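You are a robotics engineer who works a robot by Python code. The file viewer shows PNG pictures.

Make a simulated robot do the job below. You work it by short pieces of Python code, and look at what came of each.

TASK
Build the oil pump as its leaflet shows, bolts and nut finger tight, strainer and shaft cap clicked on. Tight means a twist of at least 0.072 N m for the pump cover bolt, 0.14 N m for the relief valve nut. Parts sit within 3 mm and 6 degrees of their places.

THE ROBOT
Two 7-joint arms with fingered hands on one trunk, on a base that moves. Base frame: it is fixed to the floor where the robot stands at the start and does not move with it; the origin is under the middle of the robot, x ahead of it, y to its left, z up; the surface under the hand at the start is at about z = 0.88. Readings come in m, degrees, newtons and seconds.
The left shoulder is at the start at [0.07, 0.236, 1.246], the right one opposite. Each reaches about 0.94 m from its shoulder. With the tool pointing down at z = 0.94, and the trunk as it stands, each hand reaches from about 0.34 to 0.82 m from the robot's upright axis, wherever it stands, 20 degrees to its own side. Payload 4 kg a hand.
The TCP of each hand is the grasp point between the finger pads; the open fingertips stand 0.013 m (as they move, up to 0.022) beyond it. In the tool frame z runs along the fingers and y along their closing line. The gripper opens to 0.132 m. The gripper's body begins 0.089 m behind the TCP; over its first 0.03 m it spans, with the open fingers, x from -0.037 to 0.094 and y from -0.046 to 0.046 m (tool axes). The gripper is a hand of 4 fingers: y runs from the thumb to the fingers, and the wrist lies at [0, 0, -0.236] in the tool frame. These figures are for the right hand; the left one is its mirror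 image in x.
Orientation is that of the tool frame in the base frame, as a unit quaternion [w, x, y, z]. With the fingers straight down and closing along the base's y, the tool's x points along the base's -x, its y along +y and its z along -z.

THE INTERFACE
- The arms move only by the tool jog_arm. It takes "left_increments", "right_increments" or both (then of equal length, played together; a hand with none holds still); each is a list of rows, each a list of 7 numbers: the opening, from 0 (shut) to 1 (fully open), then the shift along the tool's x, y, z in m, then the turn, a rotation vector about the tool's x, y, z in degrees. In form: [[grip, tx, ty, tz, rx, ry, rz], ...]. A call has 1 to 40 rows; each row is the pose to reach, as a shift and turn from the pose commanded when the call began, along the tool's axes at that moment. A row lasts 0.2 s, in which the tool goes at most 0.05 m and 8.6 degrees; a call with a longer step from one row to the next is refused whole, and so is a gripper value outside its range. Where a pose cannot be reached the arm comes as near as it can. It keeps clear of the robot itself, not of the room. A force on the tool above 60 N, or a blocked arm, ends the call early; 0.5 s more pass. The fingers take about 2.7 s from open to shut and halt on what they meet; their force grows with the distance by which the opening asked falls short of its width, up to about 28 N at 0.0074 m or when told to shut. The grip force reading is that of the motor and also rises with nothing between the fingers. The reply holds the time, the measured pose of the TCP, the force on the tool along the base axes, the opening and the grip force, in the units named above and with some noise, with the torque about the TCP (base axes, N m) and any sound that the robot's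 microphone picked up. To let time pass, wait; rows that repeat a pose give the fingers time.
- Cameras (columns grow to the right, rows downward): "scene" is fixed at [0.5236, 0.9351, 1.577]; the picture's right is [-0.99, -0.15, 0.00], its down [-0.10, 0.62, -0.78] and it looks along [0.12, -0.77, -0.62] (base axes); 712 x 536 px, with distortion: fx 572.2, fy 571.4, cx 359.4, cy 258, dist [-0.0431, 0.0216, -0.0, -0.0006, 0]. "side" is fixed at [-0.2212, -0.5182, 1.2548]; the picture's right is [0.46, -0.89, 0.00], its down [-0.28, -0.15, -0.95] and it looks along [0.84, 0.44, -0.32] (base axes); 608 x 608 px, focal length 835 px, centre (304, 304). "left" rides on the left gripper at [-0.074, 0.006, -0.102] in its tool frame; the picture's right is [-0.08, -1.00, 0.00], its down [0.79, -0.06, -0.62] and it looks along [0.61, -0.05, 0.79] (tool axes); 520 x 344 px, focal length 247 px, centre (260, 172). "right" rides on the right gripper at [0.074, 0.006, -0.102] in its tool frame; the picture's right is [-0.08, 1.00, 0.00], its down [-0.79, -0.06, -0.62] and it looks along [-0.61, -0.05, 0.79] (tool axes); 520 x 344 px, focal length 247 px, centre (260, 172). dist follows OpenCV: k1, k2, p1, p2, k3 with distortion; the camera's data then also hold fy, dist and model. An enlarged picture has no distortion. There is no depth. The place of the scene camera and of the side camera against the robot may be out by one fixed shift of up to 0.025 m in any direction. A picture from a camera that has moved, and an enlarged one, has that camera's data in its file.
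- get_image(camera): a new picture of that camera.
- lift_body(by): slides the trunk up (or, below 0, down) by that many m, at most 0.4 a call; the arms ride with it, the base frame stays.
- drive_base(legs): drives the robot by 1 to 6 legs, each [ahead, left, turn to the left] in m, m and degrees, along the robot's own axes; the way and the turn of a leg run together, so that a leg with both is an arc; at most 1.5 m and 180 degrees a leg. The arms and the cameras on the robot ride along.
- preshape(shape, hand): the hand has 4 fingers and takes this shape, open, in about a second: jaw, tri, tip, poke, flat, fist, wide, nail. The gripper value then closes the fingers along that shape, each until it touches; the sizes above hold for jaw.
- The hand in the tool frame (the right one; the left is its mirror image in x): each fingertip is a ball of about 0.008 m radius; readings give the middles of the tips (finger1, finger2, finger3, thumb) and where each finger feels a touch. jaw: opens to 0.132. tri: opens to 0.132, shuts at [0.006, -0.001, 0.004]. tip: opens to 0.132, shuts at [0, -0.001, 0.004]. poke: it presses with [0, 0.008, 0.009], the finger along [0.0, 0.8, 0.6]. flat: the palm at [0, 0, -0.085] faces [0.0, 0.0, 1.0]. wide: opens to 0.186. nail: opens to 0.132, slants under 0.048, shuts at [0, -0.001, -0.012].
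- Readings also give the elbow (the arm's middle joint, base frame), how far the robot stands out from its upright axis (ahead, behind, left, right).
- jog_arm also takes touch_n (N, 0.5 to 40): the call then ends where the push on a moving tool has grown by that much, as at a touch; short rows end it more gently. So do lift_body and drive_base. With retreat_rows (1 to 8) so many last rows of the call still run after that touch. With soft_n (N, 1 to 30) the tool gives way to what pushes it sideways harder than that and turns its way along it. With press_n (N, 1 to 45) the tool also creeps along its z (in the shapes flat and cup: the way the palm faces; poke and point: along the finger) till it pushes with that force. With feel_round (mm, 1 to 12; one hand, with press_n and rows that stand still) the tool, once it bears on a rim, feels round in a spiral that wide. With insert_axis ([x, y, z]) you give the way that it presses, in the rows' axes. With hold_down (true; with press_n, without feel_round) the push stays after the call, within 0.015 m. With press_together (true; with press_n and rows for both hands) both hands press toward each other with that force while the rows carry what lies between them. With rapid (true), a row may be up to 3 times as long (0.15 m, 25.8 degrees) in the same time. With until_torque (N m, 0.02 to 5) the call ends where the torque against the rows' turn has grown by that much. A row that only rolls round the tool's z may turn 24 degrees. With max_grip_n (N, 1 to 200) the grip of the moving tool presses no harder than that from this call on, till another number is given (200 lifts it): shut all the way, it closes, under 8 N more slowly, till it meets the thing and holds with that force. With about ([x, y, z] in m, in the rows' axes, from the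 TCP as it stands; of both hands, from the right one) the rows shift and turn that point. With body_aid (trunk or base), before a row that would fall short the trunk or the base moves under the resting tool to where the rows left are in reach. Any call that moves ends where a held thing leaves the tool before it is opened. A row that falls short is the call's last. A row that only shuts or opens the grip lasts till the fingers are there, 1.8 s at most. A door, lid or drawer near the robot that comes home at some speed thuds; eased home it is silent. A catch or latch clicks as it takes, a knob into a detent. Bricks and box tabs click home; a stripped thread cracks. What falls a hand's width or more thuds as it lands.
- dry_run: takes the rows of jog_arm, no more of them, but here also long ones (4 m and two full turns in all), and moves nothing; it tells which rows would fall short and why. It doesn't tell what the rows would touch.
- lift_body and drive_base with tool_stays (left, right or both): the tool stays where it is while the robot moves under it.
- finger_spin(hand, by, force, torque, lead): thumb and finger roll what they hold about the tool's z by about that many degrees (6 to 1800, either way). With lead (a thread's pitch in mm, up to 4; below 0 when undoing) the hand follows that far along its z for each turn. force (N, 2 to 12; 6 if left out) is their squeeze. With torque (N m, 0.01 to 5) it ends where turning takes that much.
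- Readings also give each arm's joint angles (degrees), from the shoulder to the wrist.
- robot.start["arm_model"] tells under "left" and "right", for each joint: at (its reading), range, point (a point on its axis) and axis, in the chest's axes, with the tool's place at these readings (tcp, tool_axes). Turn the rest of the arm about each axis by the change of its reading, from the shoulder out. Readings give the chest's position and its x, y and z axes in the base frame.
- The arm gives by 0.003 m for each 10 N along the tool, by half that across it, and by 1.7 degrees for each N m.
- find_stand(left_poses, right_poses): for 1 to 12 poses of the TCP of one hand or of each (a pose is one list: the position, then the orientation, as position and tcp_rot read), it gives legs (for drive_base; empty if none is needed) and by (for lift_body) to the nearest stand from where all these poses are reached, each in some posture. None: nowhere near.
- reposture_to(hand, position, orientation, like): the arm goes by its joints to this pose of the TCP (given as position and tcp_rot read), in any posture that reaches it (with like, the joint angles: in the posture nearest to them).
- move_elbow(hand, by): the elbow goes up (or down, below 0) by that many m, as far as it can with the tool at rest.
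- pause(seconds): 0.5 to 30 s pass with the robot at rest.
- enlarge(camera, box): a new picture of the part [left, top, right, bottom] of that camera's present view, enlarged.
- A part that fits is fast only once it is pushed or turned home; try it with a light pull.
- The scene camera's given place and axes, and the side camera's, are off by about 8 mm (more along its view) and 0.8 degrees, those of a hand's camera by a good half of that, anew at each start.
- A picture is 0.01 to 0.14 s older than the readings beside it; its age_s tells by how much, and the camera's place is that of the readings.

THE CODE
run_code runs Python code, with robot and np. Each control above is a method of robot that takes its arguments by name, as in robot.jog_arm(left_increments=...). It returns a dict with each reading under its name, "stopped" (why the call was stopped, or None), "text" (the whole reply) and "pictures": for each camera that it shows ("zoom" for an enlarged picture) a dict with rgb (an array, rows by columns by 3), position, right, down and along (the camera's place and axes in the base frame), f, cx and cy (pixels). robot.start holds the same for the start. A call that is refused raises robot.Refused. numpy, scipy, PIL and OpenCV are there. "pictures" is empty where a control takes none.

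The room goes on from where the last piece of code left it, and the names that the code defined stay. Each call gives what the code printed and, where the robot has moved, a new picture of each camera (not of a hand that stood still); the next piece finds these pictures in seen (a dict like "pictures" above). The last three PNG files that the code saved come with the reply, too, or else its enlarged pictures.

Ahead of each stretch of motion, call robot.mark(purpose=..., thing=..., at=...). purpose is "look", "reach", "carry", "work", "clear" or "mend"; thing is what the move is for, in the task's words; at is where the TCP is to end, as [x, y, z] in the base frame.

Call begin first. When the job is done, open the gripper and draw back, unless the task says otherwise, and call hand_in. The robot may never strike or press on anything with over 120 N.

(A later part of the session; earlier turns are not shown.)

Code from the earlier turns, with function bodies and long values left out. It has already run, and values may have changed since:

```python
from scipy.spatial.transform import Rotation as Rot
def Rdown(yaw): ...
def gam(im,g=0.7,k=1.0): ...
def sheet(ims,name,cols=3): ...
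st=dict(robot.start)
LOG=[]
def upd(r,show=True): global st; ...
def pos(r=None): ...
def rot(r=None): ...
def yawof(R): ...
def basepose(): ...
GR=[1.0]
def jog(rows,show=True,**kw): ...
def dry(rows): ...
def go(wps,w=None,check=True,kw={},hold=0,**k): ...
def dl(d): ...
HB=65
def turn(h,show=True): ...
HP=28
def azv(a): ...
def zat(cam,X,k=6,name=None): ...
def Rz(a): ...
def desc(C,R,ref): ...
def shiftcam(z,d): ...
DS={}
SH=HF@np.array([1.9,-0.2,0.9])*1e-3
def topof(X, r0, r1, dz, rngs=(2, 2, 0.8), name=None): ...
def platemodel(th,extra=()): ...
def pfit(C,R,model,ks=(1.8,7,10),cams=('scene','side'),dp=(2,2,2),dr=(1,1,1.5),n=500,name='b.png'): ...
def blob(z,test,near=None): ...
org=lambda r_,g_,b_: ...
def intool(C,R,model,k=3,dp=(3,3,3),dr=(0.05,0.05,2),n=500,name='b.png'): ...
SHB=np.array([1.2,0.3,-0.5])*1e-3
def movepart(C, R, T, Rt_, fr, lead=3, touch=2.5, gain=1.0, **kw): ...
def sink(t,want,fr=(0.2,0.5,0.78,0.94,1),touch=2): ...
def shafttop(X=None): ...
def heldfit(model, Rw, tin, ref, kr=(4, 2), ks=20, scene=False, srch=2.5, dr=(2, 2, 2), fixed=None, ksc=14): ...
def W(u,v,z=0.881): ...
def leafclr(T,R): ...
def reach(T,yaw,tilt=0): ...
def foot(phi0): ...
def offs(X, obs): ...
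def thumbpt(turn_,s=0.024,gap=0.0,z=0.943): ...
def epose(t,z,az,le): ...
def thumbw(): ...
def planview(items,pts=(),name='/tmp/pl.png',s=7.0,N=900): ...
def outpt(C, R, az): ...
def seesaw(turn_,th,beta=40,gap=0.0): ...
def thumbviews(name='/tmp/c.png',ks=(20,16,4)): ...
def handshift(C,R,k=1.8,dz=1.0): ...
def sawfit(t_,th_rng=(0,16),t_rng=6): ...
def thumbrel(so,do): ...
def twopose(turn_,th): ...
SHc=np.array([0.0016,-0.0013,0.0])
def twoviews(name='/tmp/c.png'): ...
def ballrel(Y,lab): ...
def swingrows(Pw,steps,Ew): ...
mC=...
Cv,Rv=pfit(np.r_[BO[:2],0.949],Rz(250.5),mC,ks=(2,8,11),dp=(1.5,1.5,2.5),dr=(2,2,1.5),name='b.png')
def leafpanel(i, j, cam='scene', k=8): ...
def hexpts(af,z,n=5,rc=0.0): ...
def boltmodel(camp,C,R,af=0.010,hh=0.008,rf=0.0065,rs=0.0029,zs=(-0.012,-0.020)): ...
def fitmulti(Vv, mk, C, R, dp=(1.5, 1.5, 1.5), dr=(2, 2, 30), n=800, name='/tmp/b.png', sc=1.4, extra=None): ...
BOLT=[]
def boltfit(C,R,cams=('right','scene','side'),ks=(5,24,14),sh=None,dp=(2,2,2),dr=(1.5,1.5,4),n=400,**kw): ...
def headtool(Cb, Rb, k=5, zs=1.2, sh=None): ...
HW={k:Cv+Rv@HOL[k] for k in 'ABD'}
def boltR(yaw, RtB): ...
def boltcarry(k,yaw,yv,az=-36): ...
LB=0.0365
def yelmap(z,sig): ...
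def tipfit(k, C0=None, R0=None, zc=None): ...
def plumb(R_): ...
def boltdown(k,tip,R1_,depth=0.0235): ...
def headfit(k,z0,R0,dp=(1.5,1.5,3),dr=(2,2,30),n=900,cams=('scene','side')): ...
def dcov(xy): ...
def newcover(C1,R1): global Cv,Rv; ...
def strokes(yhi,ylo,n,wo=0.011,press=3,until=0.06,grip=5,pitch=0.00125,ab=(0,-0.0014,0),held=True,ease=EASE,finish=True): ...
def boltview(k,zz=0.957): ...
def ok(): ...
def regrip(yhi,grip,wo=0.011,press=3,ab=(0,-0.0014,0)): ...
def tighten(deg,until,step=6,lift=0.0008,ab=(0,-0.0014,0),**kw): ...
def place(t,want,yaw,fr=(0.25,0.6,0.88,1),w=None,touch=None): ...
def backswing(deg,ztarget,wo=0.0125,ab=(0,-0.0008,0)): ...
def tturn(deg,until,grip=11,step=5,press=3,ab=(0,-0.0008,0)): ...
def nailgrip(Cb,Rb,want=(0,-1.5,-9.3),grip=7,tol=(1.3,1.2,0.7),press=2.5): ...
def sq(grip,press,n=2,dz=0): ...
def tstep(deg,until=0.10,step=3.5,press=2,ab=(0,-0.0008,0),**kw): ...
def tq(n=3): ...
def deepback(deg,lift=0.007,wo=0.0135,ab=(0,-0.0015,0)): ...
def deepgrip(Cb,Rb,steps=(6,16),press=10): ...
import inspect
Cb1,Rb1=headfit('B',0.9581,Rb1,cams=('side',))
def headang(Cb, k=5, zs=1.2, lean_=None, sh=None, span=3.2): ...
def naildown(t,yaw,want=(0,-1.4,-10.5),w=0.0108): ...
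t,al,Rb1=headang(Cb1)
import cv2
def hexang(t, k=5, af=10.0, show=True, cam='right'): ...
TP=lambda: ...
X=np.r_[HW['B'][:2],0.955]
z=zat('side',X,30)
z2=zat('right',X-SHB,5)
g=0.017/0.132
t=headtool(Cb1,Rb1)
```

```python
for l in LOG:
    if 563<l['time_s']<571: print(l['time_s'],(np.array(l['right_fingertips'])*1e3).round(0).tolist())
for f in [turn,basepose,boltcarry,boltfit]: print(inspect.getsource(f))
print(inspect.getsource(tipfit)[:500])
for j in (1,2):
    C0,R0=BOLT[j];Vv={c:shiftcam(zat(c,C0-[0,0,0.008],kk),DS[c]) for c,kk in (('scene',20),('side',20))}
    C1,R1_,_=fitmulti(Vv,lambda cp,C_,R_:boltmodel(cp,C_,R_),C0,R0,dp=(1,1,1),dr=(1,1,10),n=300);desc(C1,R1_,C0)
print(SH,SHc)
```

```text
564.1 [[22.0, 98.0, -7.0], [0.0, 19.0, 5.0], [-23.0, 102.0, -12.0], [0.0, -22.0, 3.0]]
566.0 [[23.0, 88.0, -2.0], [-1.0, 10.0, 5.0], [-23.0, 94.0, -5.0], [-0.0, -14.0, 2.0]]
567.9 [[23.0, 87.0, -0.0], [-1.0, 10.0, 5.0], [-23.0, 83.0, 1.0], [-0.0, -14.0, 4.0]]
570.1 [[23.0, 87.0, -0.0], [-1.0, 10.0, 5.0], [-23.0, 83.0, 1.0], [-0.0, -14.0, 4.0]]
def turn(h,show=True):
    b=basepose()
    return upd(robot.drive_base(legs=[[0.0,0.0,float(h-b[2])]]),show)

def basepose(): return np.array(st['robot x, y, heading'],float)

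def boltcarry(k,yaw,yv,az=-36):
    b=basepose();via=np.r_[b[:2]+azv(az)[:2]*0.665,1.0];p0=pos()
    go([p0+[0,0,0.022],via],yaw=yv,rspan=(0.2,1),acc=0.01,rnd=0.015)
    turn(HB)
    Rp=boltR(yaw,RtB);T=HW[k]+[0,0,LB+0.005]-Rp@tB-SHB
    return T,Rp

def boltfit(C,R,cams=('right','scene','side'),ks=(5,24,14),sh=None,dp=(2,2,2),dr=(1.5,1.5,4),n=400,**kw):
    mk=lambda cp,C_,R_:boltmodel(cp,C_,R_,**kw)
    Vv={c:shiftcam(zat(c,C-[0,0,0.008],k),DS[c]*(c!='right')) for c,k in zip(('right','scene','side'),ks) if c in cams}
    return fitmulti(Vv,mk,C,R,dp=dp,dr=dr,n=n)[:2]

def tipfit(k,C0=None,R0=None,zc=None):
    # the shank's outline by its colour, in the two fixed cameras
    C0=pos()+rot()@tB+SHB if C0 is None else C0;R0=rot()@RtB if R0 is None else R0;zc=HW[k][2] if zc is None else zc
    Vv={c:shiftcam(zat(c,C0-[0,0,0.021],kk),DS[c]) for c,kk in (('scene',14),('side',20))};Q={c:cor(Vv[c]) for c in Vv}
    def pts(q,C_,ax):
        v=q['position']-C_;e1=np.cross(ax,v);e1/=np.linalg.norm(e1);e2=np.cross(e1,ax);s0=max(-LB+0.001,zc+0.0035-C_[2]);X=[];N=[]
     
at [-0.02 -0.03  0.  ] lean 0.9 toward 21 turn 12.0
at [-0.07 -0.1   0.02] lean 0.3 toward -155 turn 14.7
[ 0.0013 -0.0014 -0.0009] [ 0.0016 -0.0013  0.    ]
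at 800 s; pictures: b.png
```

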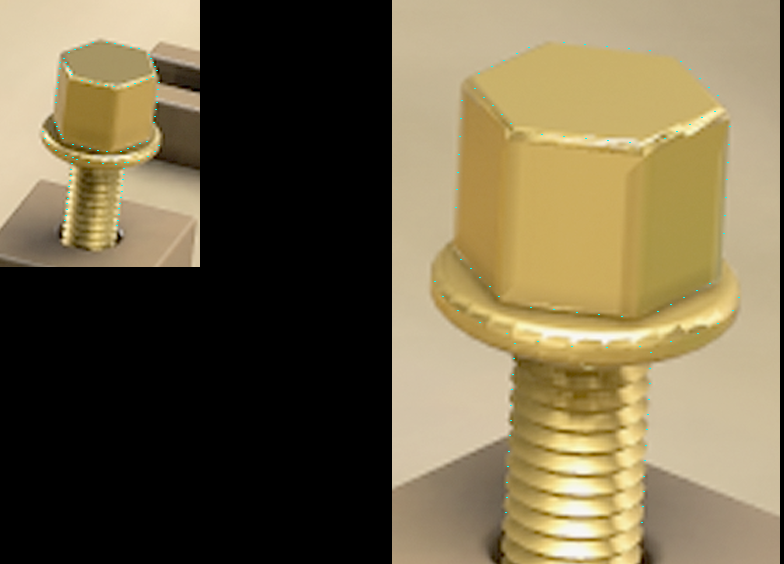

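```python
Cb2,Rb2=BOLT[1]
robot.mark(purpose='reach',thing='pump cover bolt',at=[0.5109,-0.2166,0.9265])
r=upd(robot.preshape(shape='tip',hand='right'));GR[0]=min(1,st['right_grip_width']/0.132)
b=basepose();via=np.r_[b[:2]+azv(-12.5)[:2]*0.665,0.995];print(via,leafclr(via,Rdown(20)))
go([pos()+[-0.003,-0.02,0.02],via],w=0.028,yaw=20,acc=0.01,rnd=0.02)
turn(HP)
Cq=Cb2-SH;R1=Rdown(-18);T=Cq-R1@np.array([0,-0.0008,0.0105])
go([T+[0,0,0.03],T],w=0.024,yaw=-18,rspan=(0,0.6),acc=0.008,rnd=0.02)
t=headtool(Cb2,Rb2,sh=SH);al,t2=hexang(t)
```

```text
t 801.2 p [0.7583 0.4295 0.9736] yaw 33.8 tilt [-0.1   0.33] F [0.1, 1.4, -0.4] w 0.127 gf 0.1 | stop: None
[0.7402 0.1909 0.995 ] 0.0504962797459504
t 803.9 p [0.7404 0.192  0.9973] yaw 20.4 tilt [0.23 0.04] F [-0.5, 0.5, 0.4] w 0.0329 gf 0.0 | stop: None
    ["right joints allow a turn about the tool's z of: [140.0, -220.0]"]
t 805.9 p [ 0.5168 -0.1773  0.9968] yaw -17.6 tilt [ 0.21 -0.15] F [-0.6, 0.0, -0.5] w 0.0295 gf 0.0 | stop: None
t 807.7 p [ 0.5103 -0.2167  0.9379] yaw -17.9 tilt [ 0.21 -0.15] F [-1.0, 0.5, -0.6] w 0.0251 gf 0.0 | stop: None
    ["right joints allow a turn about the tool's z of: [150.0, -230.0]"]
head in tool [-1.14 -0.53 12.11] shift [-0.4  0.9 -0.2]
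aligned yaw mod60 41.7 lag -0.4 tool [-1.14 -0.56 12.11]
at 808 s; pictures: scene, right, left, side, b.png
```

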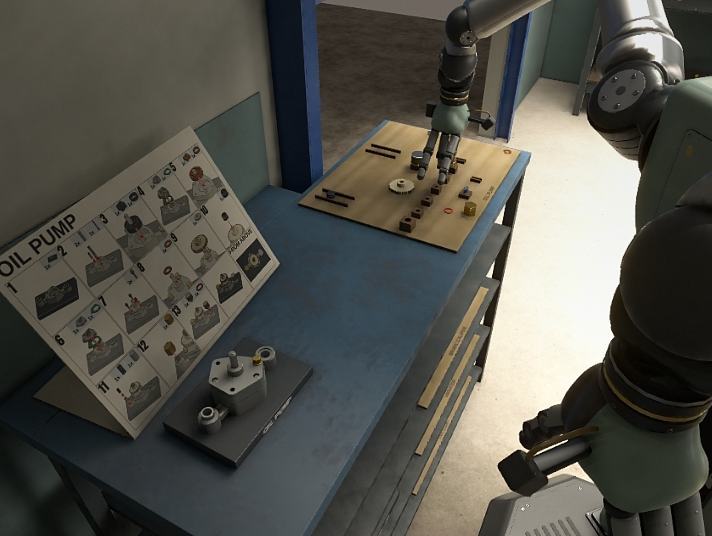

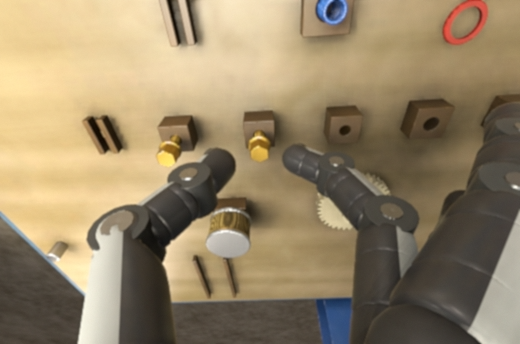

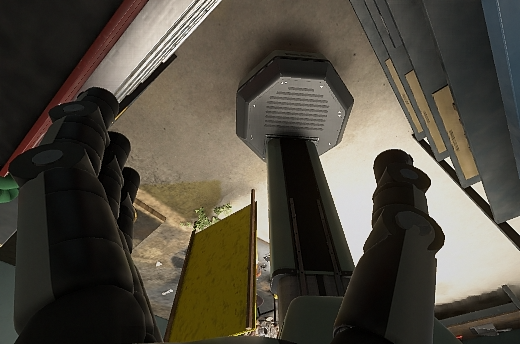

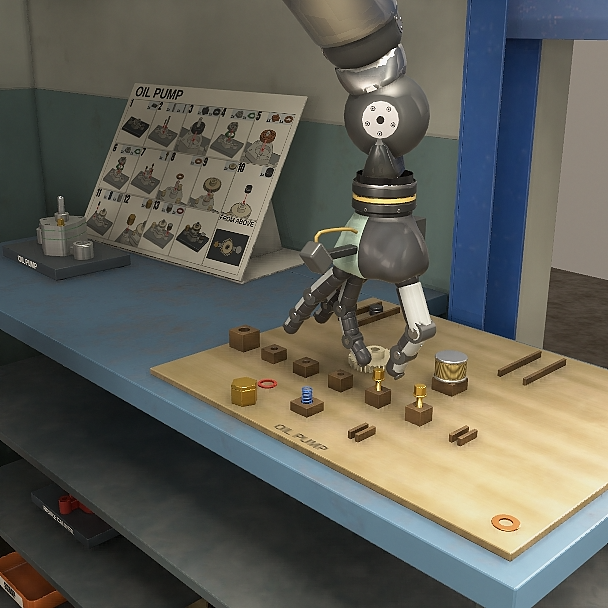

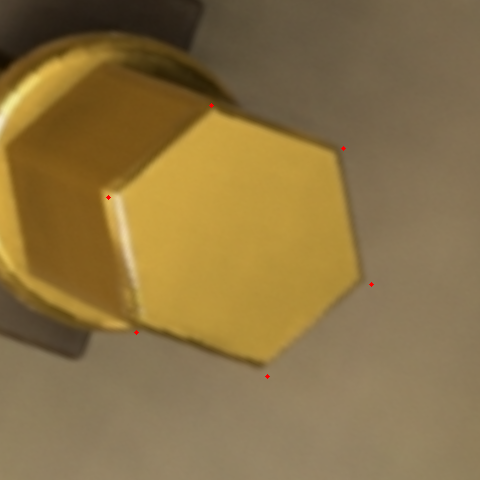

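```python
sink(t,(0,-0.8,0.5))
t=headtool(Cb2,Rb2,sh=SH)
if abs(t[0])<0.0013 and abs(t[1]+0.001)<0.0018 and abs(t[2]-0.0005)<0.0014:
    r=jog([[0,0,0,0,0,0,0]]*2,max_grip_n=5);print(TP(),st.get('right_touch'))
    t=headtool(Cb2,Rb2,sh=SH)
    if st['right_grip_width']>0.004:
        robot.mark(purpose='carry',thing='pump cover bolt',at=[0.7785,0.4811,0.977])
        r=jog([[0,0,0,-z,0,0,0] for z in (0.001,0.003,0.007,0.012,0.018,0.025,0.031,0.033)]);print(TP(),st.get('right_touch'))
        Cq=pos()+rot()@t+SH;C1,R1_=boltfit(Cq,Rb2,cams=('scene','side'));desc(C1,R1_,Cq);RtB=rot().T@R1_;tB=headtool(C1,R1_,sh=SH)
```

```text
t 808.8 p [ 0.5107 -0.2145  0.9266] yaw -17.9 tilt [ 0.21 -0.15] F [0.0, 0.2, -0.3] w 0.0251 gf 0.0 | stop: None
    ["right joints allow a turn about the tool's z of: [150.0, -230.0]"]
head in tool [-0.64 -1.97  0.36] shift [ 0.2 -0.1 -0.6]
t 810.7 p [ 0.5108 -0.2143  0.9265] yaw -17.9 tilt [ 0.11 -0.02] F [0.1, 0.1, 0.1] w 0.0068 gf 4.7 | stop: None
    ['left_mean force: [-0.01, 0.03, -0.16]', 'right_mean force: [-0.08, 0.17, 0.1]', 'right_touch: [-, [0.0003, 0.0044, 0.0047], -, [0.0002, -0.0063, 0.0026]]', "right joints allow a turn about the tool's z of: [150.0, -230.0]"]
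[[0.7, 10.0, 4.7], [-0.2, -13.5, 2.9]] [None, [0.0003, 0.0044, 0.0047], None, [0.0002, -0.0063, 0.0026]]
head in tool [-0.66 -2.54  0.46] shift [ 0.3  0.3 -0.4]
t 812.8 p [ 0.5098 -0.2156  0.9601] yaw -17.9 tilt [ 0.11 -0.02] F [0.3, -1.1, 0.4] w 0.0068 gf 5.1 | stop: None
    ['right_touch: [-, [0.0001, 0.0044, 0.0049], -, [-0.0005, -0.0058, 0.0026]]', "right joints allow a turn about the tool's z of: [150.0, -230.0]"]
[[0.7, 10.0, 4.7], [-0.2, -13.5, 2.9]] [None, [0.0001, 0.0044, 0.0049], None, [-0.0005, -0.0058, 0.0026]]
at [ 0.7   2.6  -0.89] lean 1.3 toward 56 turn 8.7
head in tool [-1.58 -2.29  1.71] shift [ 1.9  0.9 -0.5]
at 813 s; pictures: scene, right, side, b.png
```

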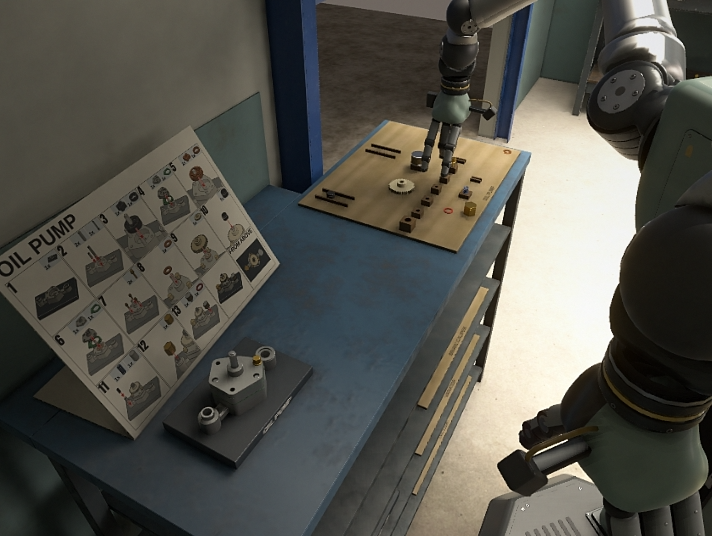

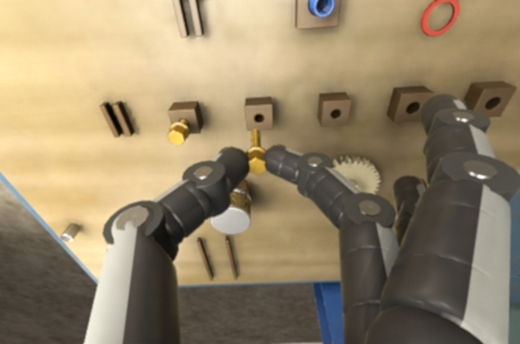

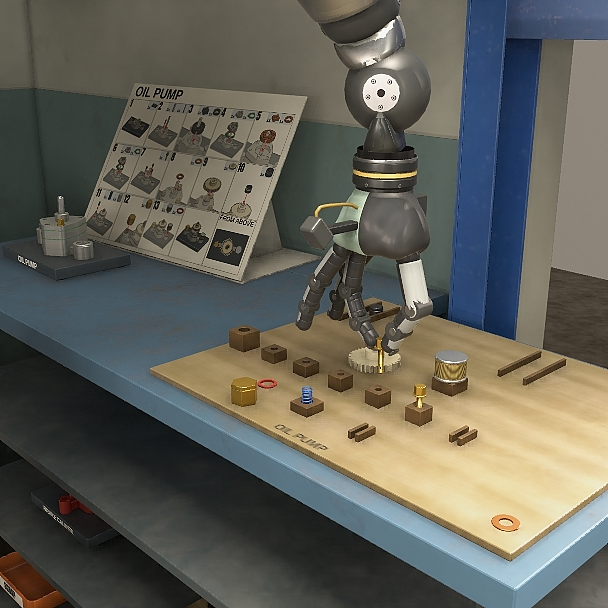

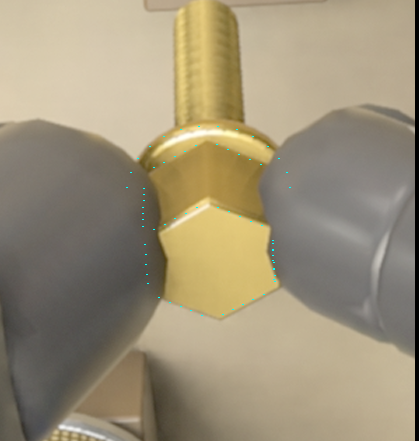

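```python
C1,R1_=pfit(Cv,Rv,mC)[:2];desc(C1,R1_,Cv);newcover(C1,R1_);print(HW)
tB=np.array([-0.0007,-0.002,0.0006])
def boltcarry2(k,yaw,yv,az=-36,zc=1.03):
    b=basepose();via=np.r_[b[:2]+azv(az)[:2]*0.665,zc];p0=pos()
    go([p0+[0,0,0.025],via],yaw=yv,rspan=(0.15,1),acc=0.01,rnd=0.02)
    turn(HB)
    Rp=boltR(yaw,RtB);T=HW[k]+[0,0,LB+0.005]-Rp@tB-SHB
    return T,Rp
T,Rp=boltcarry2('D',86,35)
print(T,leafclr(T,Rp),pos())
go([np.r_[T[:2],1.03],T],R1=Rp,yaw=86,rspan=(0,0.7),acc=0.007,rnd=0.025)
C1,R1_,tip=tipfit('D')
```

```text
at [-0.12 -0.05  0.01] lean 0.1 toward -168 turn 250.1
{'A': array([0.815 , 0.4387, 0.9487]), 'B': array([0.7603, 0.4288, 0.9486]), 'D': array([0.7791, 0.4811, 0.9487])}
t 815.6 p [ 0.6279 -0.0555  1.03  ] yaw 34.8 tilt [-0.14  0.44] F [-0.9, 0.7, -0.3] w 0.0068 gf 4.8 | stop: None
    ['right_touch: [-, [0.0002, 0.0039, 0.005], -, [-0.0004, -0.0066, 0.0026]]', "right joints allow a turn about the tool's z of: [170.0, -180.0]"]
t 817.6 p [0.7525 0.3643 1.0316] yaw 73.1 tilt [-0.12 -0.23] F [0.1, -0.1, 1.2] w 0.0067 gf 5.0 | stop: None
    ['right_touch: [-, [-0.0003, 0.0046, 0.0044], -, [0.0007, -0.0061, 0.0027]]']
[0.7759 0.4802 0.9913] 0.06596562626300506 [0.7525 0.3643 1.0316]
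t 820.0 p [0.7772 0.4815 0.9899] yaw 85.9 tilt [-1.19  0.77] F [0.3, 0.5, -0.6] w 0.0067 gf 5.1 | stop: None
    ['right_touch: [-, [-0.0011, 0.0041, 0.005], -, [0.0002, -0.0059, 0.0032]]', "right joints allow a turn about the tool's z of: [180.0, -190.0]"]
at [ 1.71  0.93 40.13] lean 0.6 toward -177 turn 112.5
tip minus hole [2.32 0.36 3.63]
at 820 s; pictures: scene, right, left, side, b.png, b.png
```

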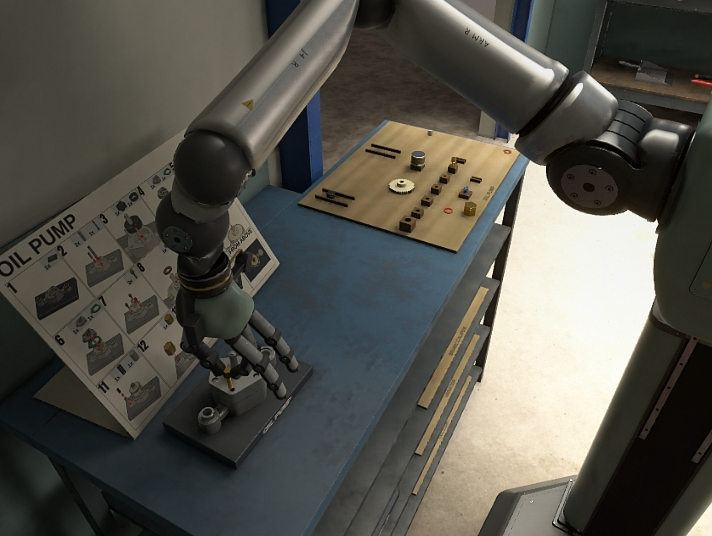

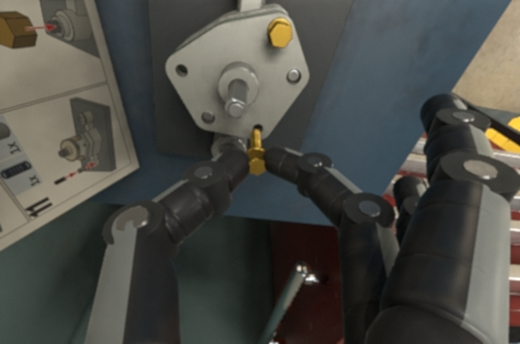

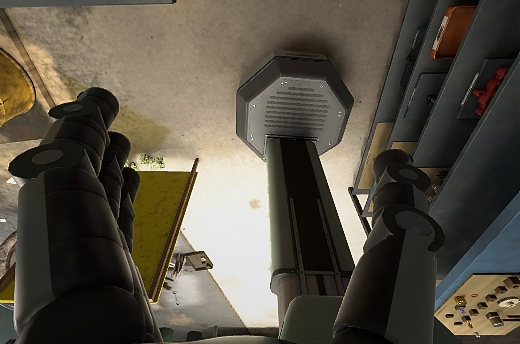

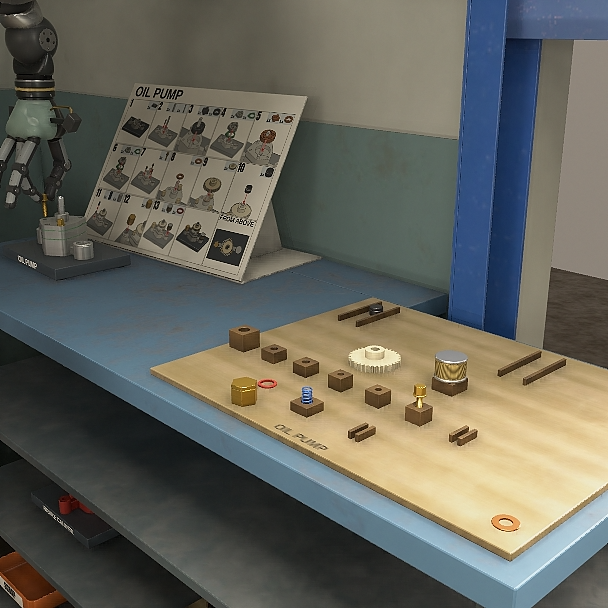

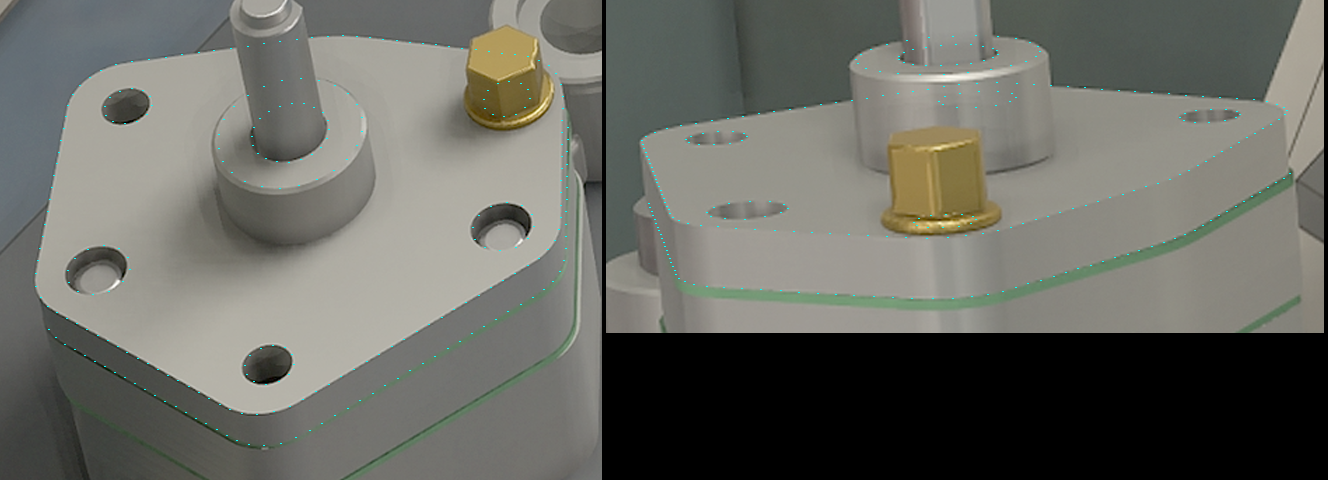

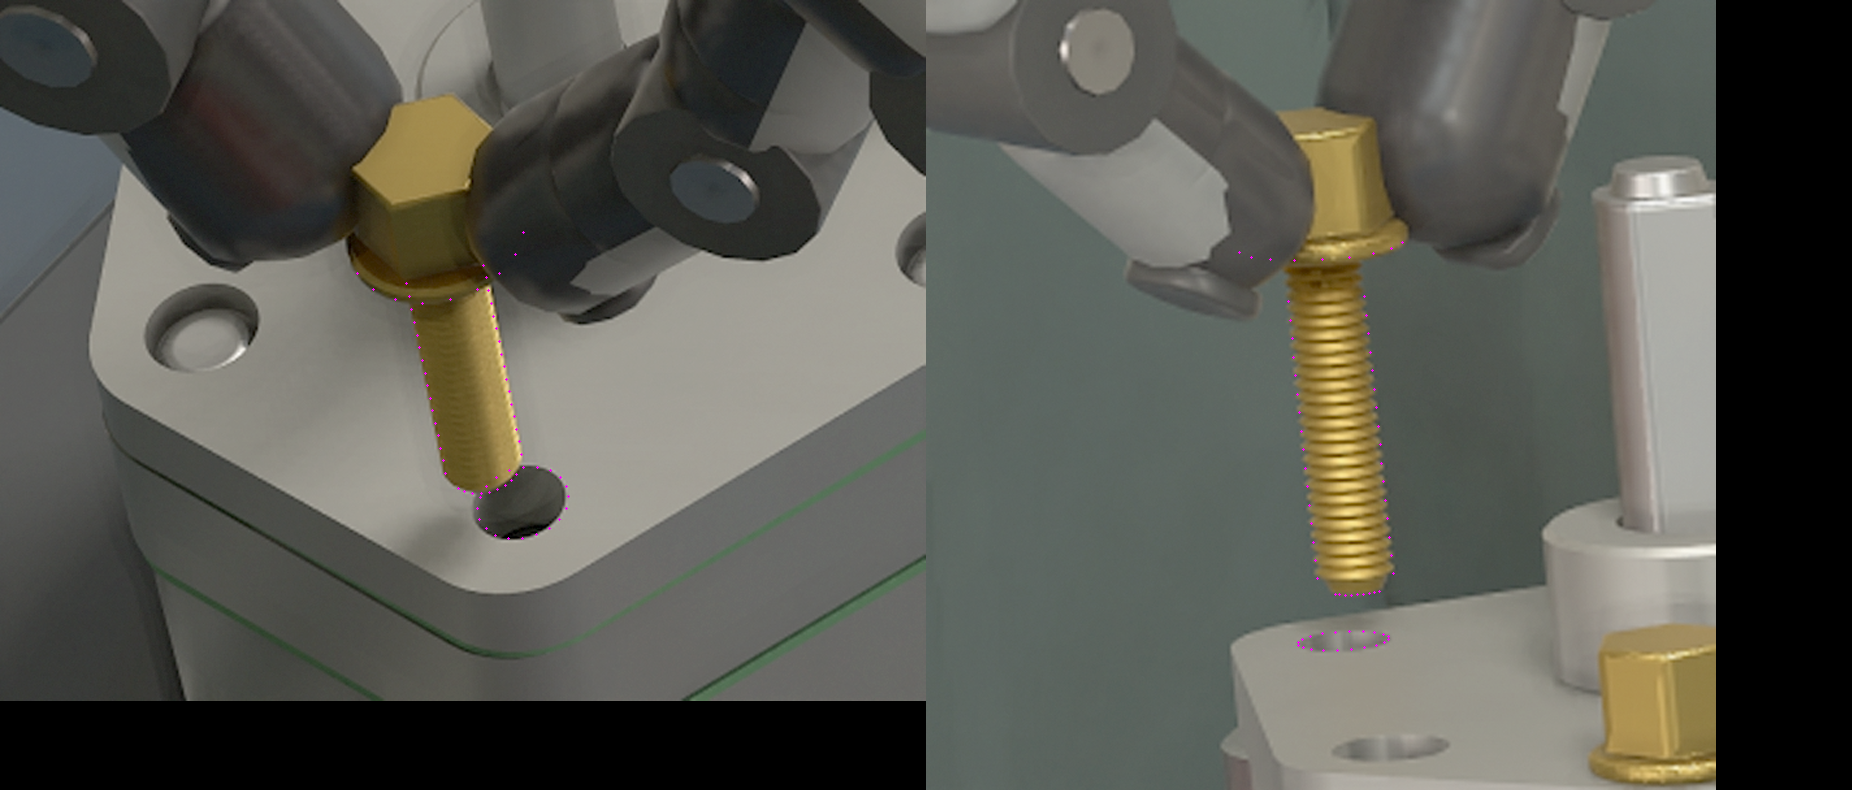

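```python
movepart(tip,R1_,HW['D']+[0,0,0.0015],plumb(R1_),(0.1,0.4,0.75,1),gain=0.85)
C1,R1_,tip=tipfit('D',C0=HW['D']+[0,0,LB+0.0015],R0=plumb(R1_))
```

```text
t 821.1 p [0.7767 0.4801 0.9877] yaw 85.9 tilt [-1.68  0.63] F [0.1, 0.5, -0.1] w 0.0067 gf 5.7 | stop: None
    ['right_touch: [-, [-0.0001, 0.0043, 0.0045], -, [0.0001, -0.0056, 0.0035]]', "right joints allow a turn about the tool's z of: [180.0, -190.0]"]
[None, [-0.0001, 0.0043, 0.0045], None, [0.0001, -0.0056, 0.0035]]
at [ 1.33 -0.07 39.09] lean 0.1 toward 169 turn 112.5
tip minus hole [ 1.33 -0.51  2.59]
at 821 s; pictures: scene, side, b.png
```

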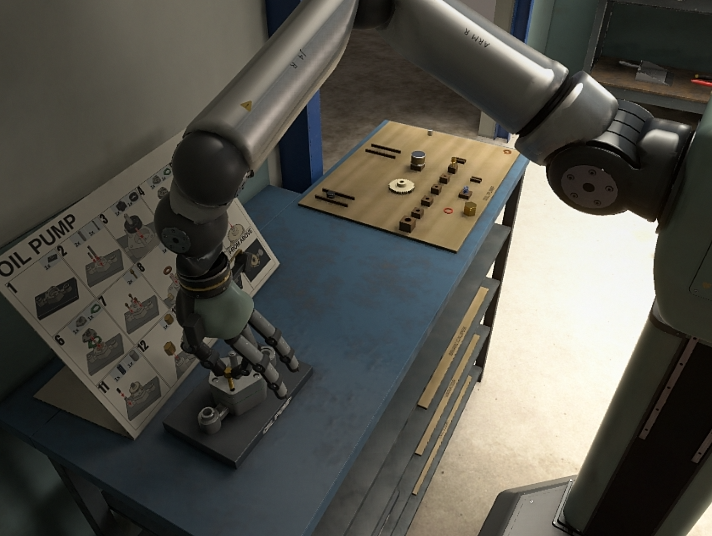

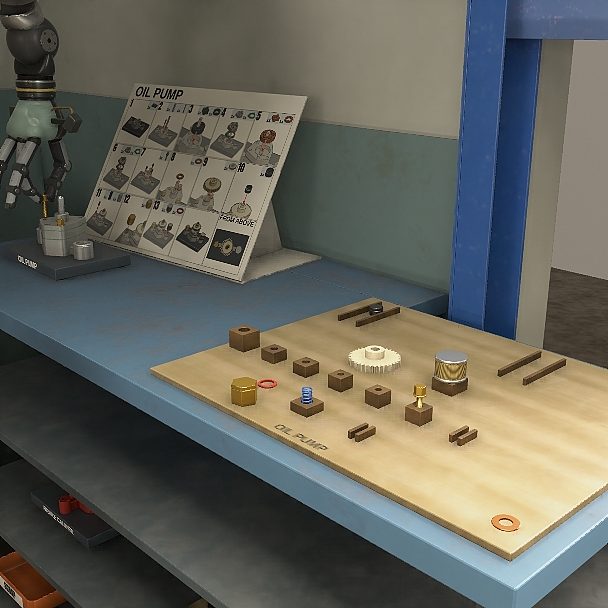

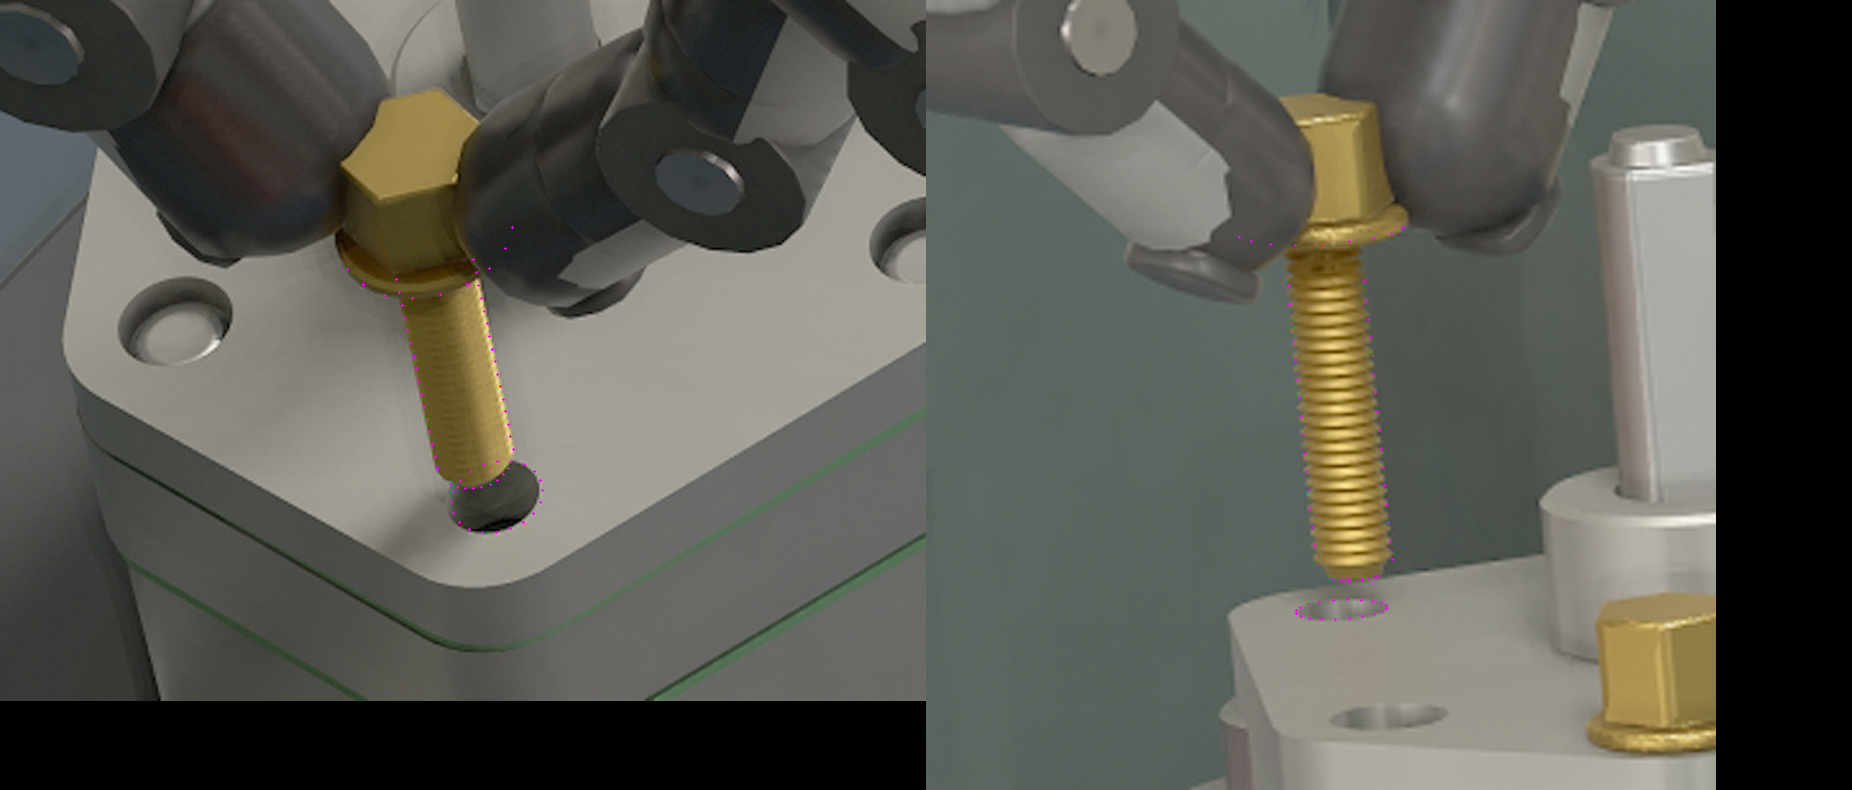

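```python
r=boltdown('D',tip,R1_);print(TP())
boltview('D',0.96)
```

```text
t 823.3 p [0.7745 0.4798 0.9783] yaw 85.9 tilt [-1.76  0.71] F [0.7, 0.3, -0.3] w 0.0001 gf 4.6 | stop: stopped in row 9 (right hand): the held thing left the tool; the commanded pose is now the measured one
    ["right joints allow a turn about the tool's z of: [180.0, -190.0]", 'stopped in row 9 (right hand): the held thing left the tool; the commanded pose is now the measured one']
None
[[-0.4, 6.0, 6.0], [0.1, -8.8, 4.0]]
at 823 s; pictures: scene, right, side, a.png
```

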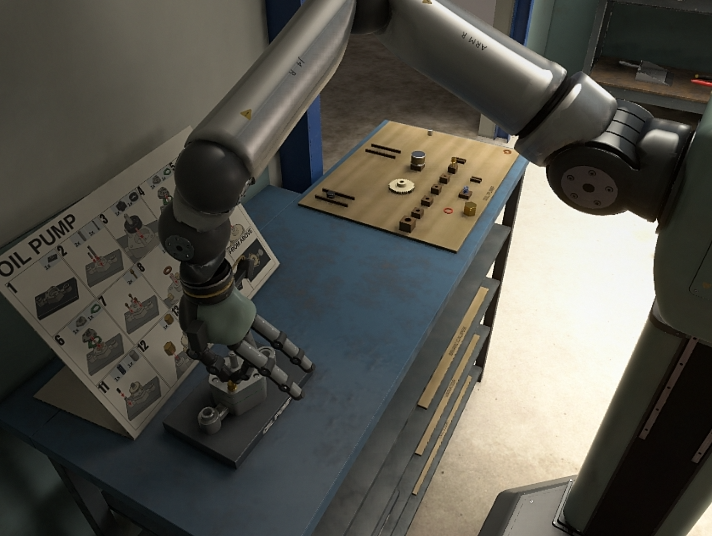

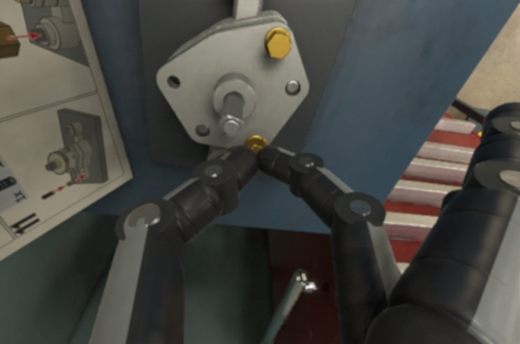

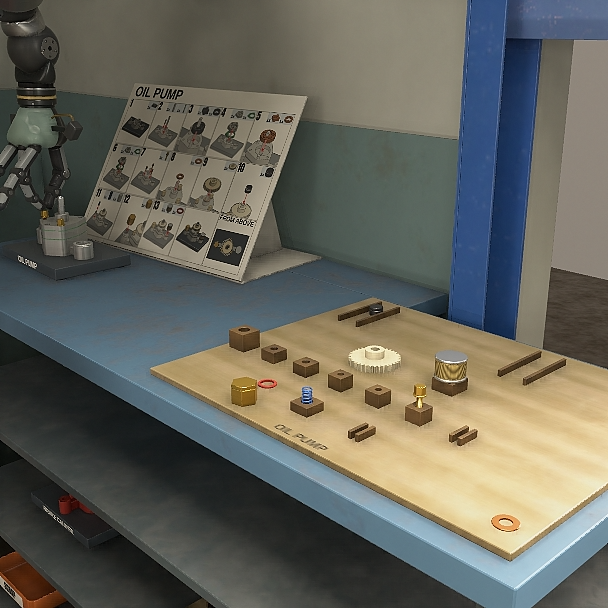

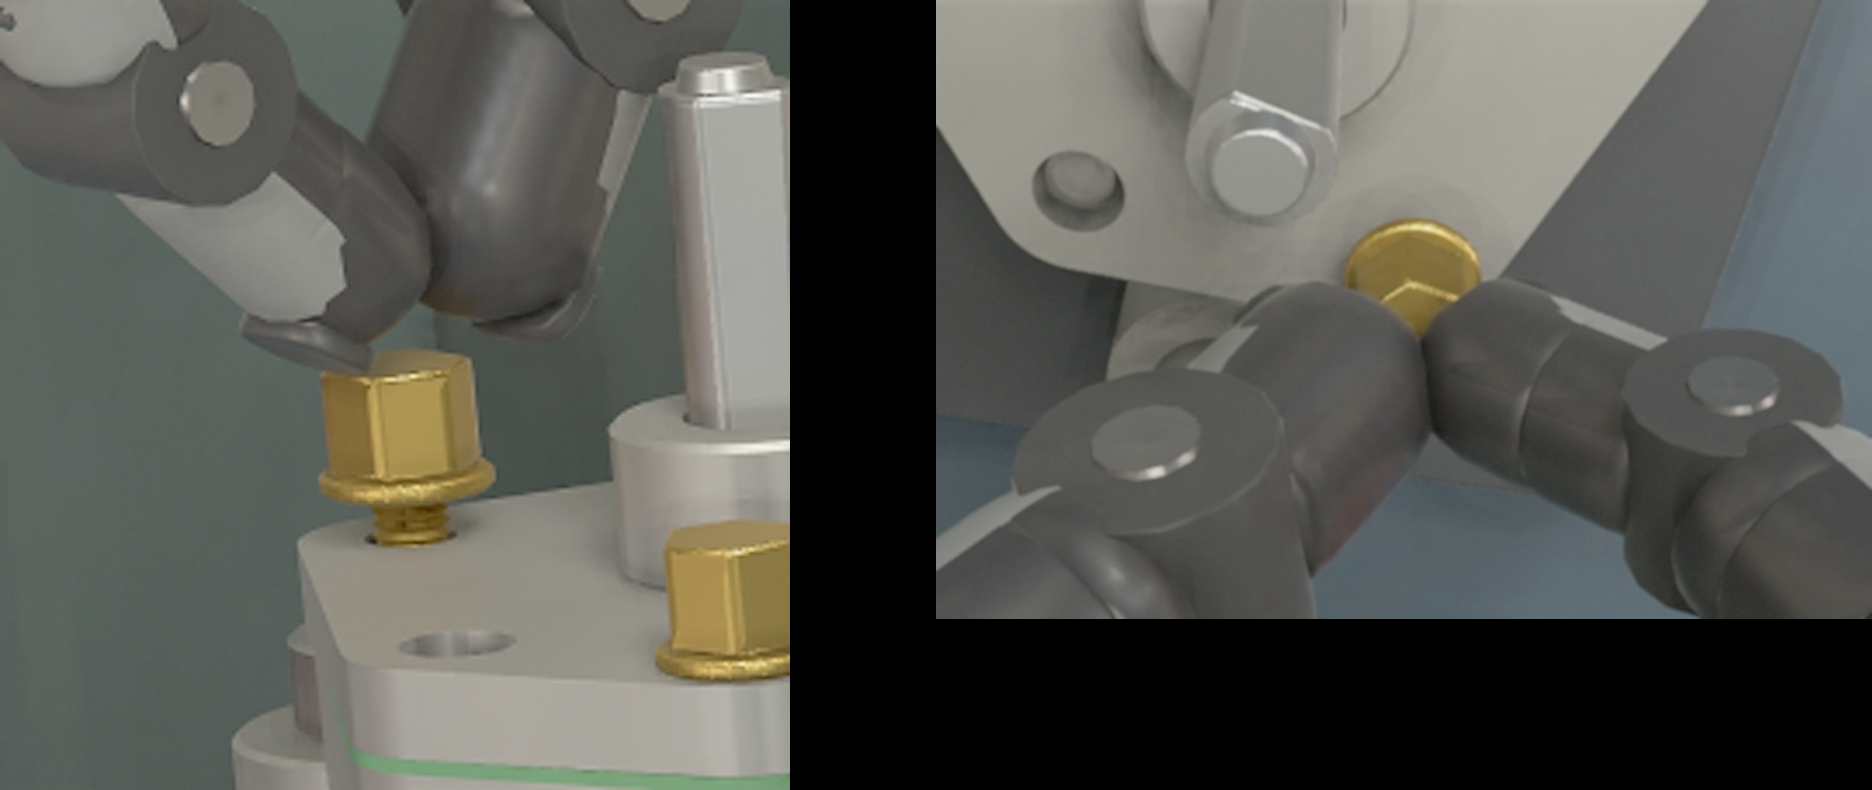

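```python
robot.mark(purpose='reach',thing='pump cover bolt',at=[0.778,0.481,0.956])
r=upd(robot.preshape(shape='nail',hand='right'));GR[0]=min(1,st['right_grip_width']/0.132)
Cb2,Rb2=headfit('D',0.9625,Rz(112.5-120))
t=headtool(Cb2,Rb2);al,t2=hexang(t)
print([(y,round(leafclr(np.r_[HW['D'][:2],0.942],Rdown(y)),3)) for y in (50,70,100,130,146,155)])
print([(y,round(leafclr(np.r_[HW['A'][:2],0.942],Rdown(y)),3)) for y in (-70,-50,-35,-20,0,15,30,110,125,140,160,180,195,210)])
```

```text
t 824.2 p [0.7745 0.4799 0.9783] yaw 85.9 tilt [-1.68  0.63] F [-0.4, 0.1, -0.3] w 0.1223 gf 0.1 | stop: None
at [ 0.3  -0.37 13.84] lean 0.5 toward -127 turn 355.4
head in tool [-1.35 -2.79 14.44] shift [ 2.3 -0.6 -1.3]
aligned yaw mod60 26.7 lag 0.8 tool [-1.37 -2.71 14.44]
[(50, 0.039), (70, 0.042), (100, 0.038), (130, 0.051), (146, 0.066), (155, 0.076)]
[(-70, -0.018), (-50, -0.002), (-35, 0.017), (-20, 0.04), (0, 0.033), (15, 0.018), (30, 0.006), (110, 0.001), (125, 0.008), (140, 0.02), (160, 0.04), (180, 0.028), (195, 0.007), (210, -0.009)]
at 824 s; pictures: scene, right, side, b.png
```

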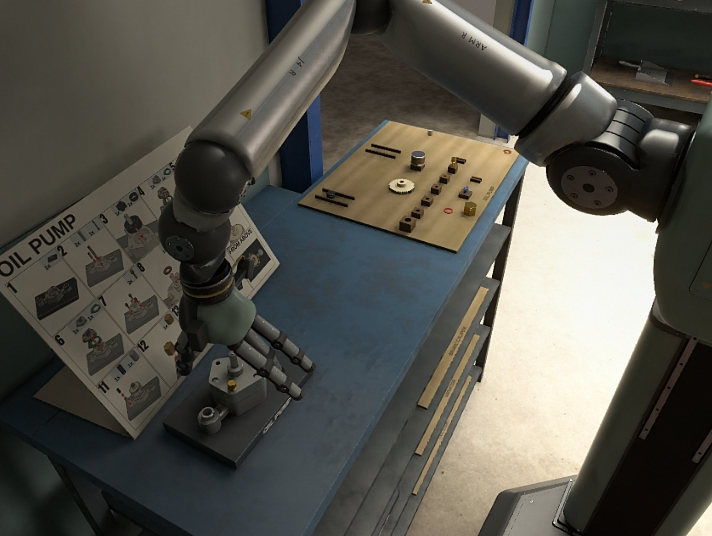

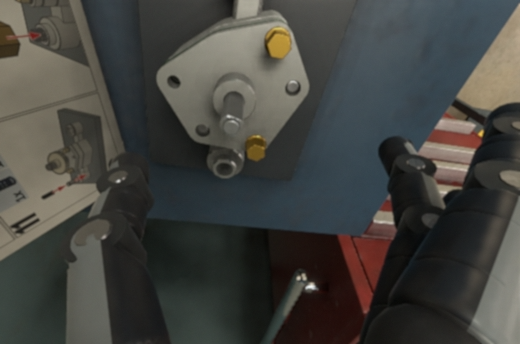

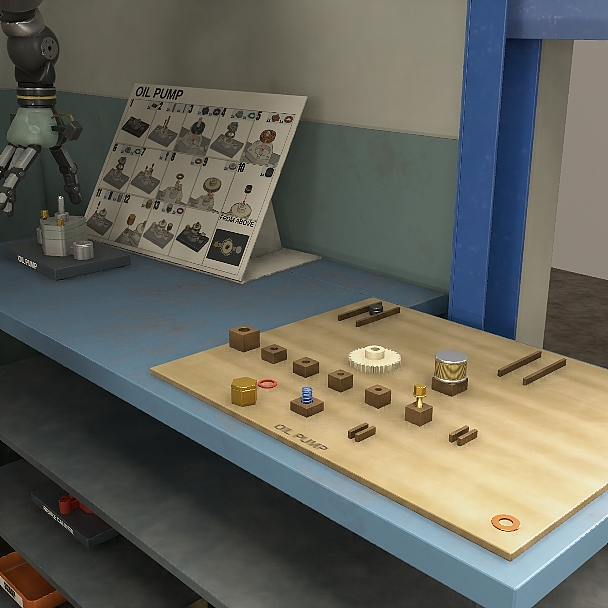

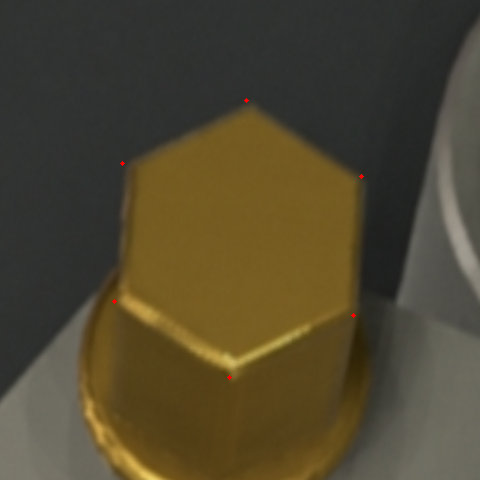

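```python
Ch_=pos()+rot()@t2
n=13;R0_=rot();R1=Rdown(146.7);T=Ch_-R1@np.array([0,-1.4,-6.0])*1e-3;rv=np.degrees(Rot.from_matrix(R0_.T@R1).as_rotvec());d=T-pos();g=0.014/0.132
fz=[0]*(n-5)+[0.12,0.4,0.7,0.92,1];rows=[]
for i in range(1,n+1):
    u=min(1,i/11);f=u*u*(3-2*u);rows.append([float(max(g,GR[0]-i*0.0105/0.132))]+dl(np.r_[d[:2]*f,d[2]*fz[i-1]])+[float(v) for v in rv*f])
print(dry(rows)[:80]);r=jog(rows)
t=headtool(Cb2,Rb2);al,t2=hexang(t);print(TP())
```

```text
every row is in reach
right fingertips at the last pose, as now bent (base frame
t 827.4 p [0.7781 0.4797 0.9577] yaw 146.9 tilt [-0.25 -0.04] F [0.1, 0.4, -0.2] w 0.016 gf 0.0 | stop: None
    ["right joints allow a turn about the tool's z of: [240.0, -130.0]"]
head in tool [-1.62 -1.91 -5.55] shift [ 1.4 -1.6 -0.7]
aligned yaw mod60 26.3 lag -0.5 tool [-1.64 -1.88 -5.55]
[[-0.5, 14.5, -10.5], [-0.3, -18.7, -11.6]]
at 827 s; pictures: scene, right, side, b.png
```

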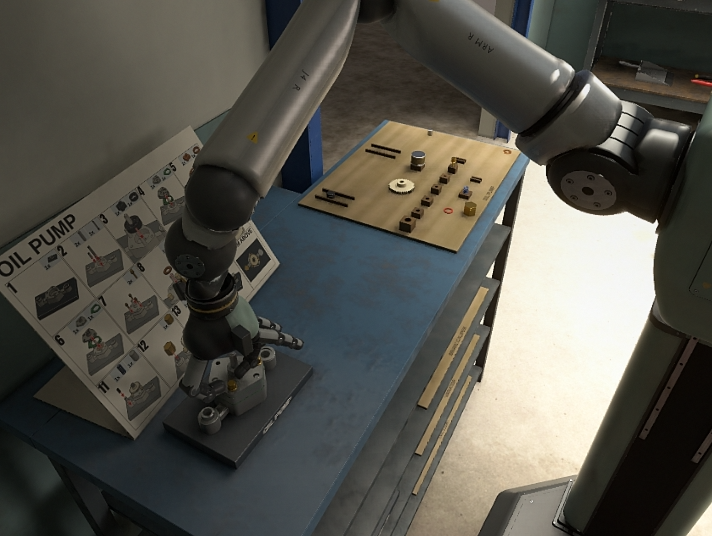

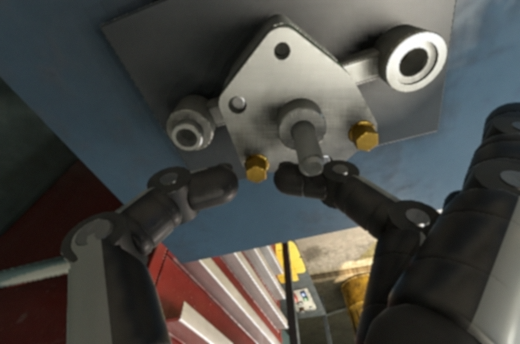

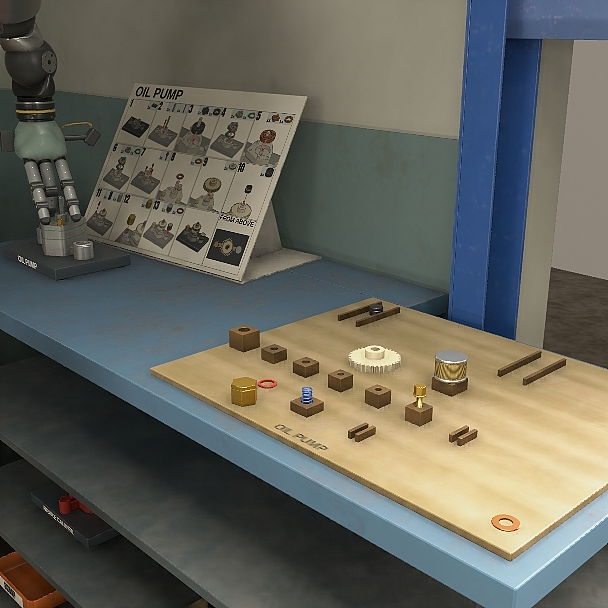

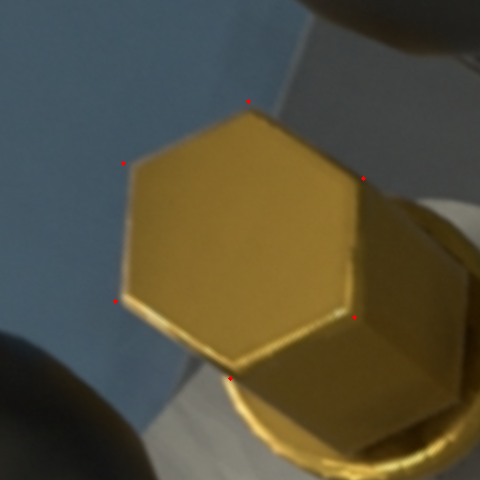

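```python
robot.mark(purpose='work',thing='pump cover bolt',at=[0.778,0.481,0.952])
d=t2-np.array([0,-1.4,-6.4])*1e-3
r=jog([[0.009/0.132]+[float(v) for v in d*f]+[0,0,0] for f in (0.7,1)])
t=headtool(Cb2,Rb2)
if abs(t[0])<0.0012 and abs(t[1]+0.0014)<0.0016:
    r=jog([[0,0,0,0,0,0,0]],press_n=3,max_grip_n=5);print(TP(),st.get('right_touch'),ok())
    if ok(): r=strokes(154,52,0,pitch=0.001,until=0.05)
boltview('D',0.958)
```

```text
t 828.3 p [0.7747 0.4813 0.9565] yaw 146.9 tilt [-0.25 -0.04] F [0.1, -0.3, 0.3] w 0.0113 gf 0.1 | stop: None
    ["right joints allow a turn about the tool's z of: [240.0, -130.0]"]
head in tool [ 1.04 -1.53 -6.79] shift [ 2.8 -1.4 -0.8]
t 829.6 p [0.7764 0.4823 0.9575] yaw 146.9 tilt [-0.25 -0.04] F [1.0, 1.0, 2.1] w 0.0007 gf 5.1 | stop: None
    ["right joints allow a turn about the tool's z of: [240.0, -130.0]"]
[[-0.2, 3.8, -13.2], [0.3, -11.5, -12.8]] None False
at 831 s; pictures: scene, right, side, b.png, a.png
```

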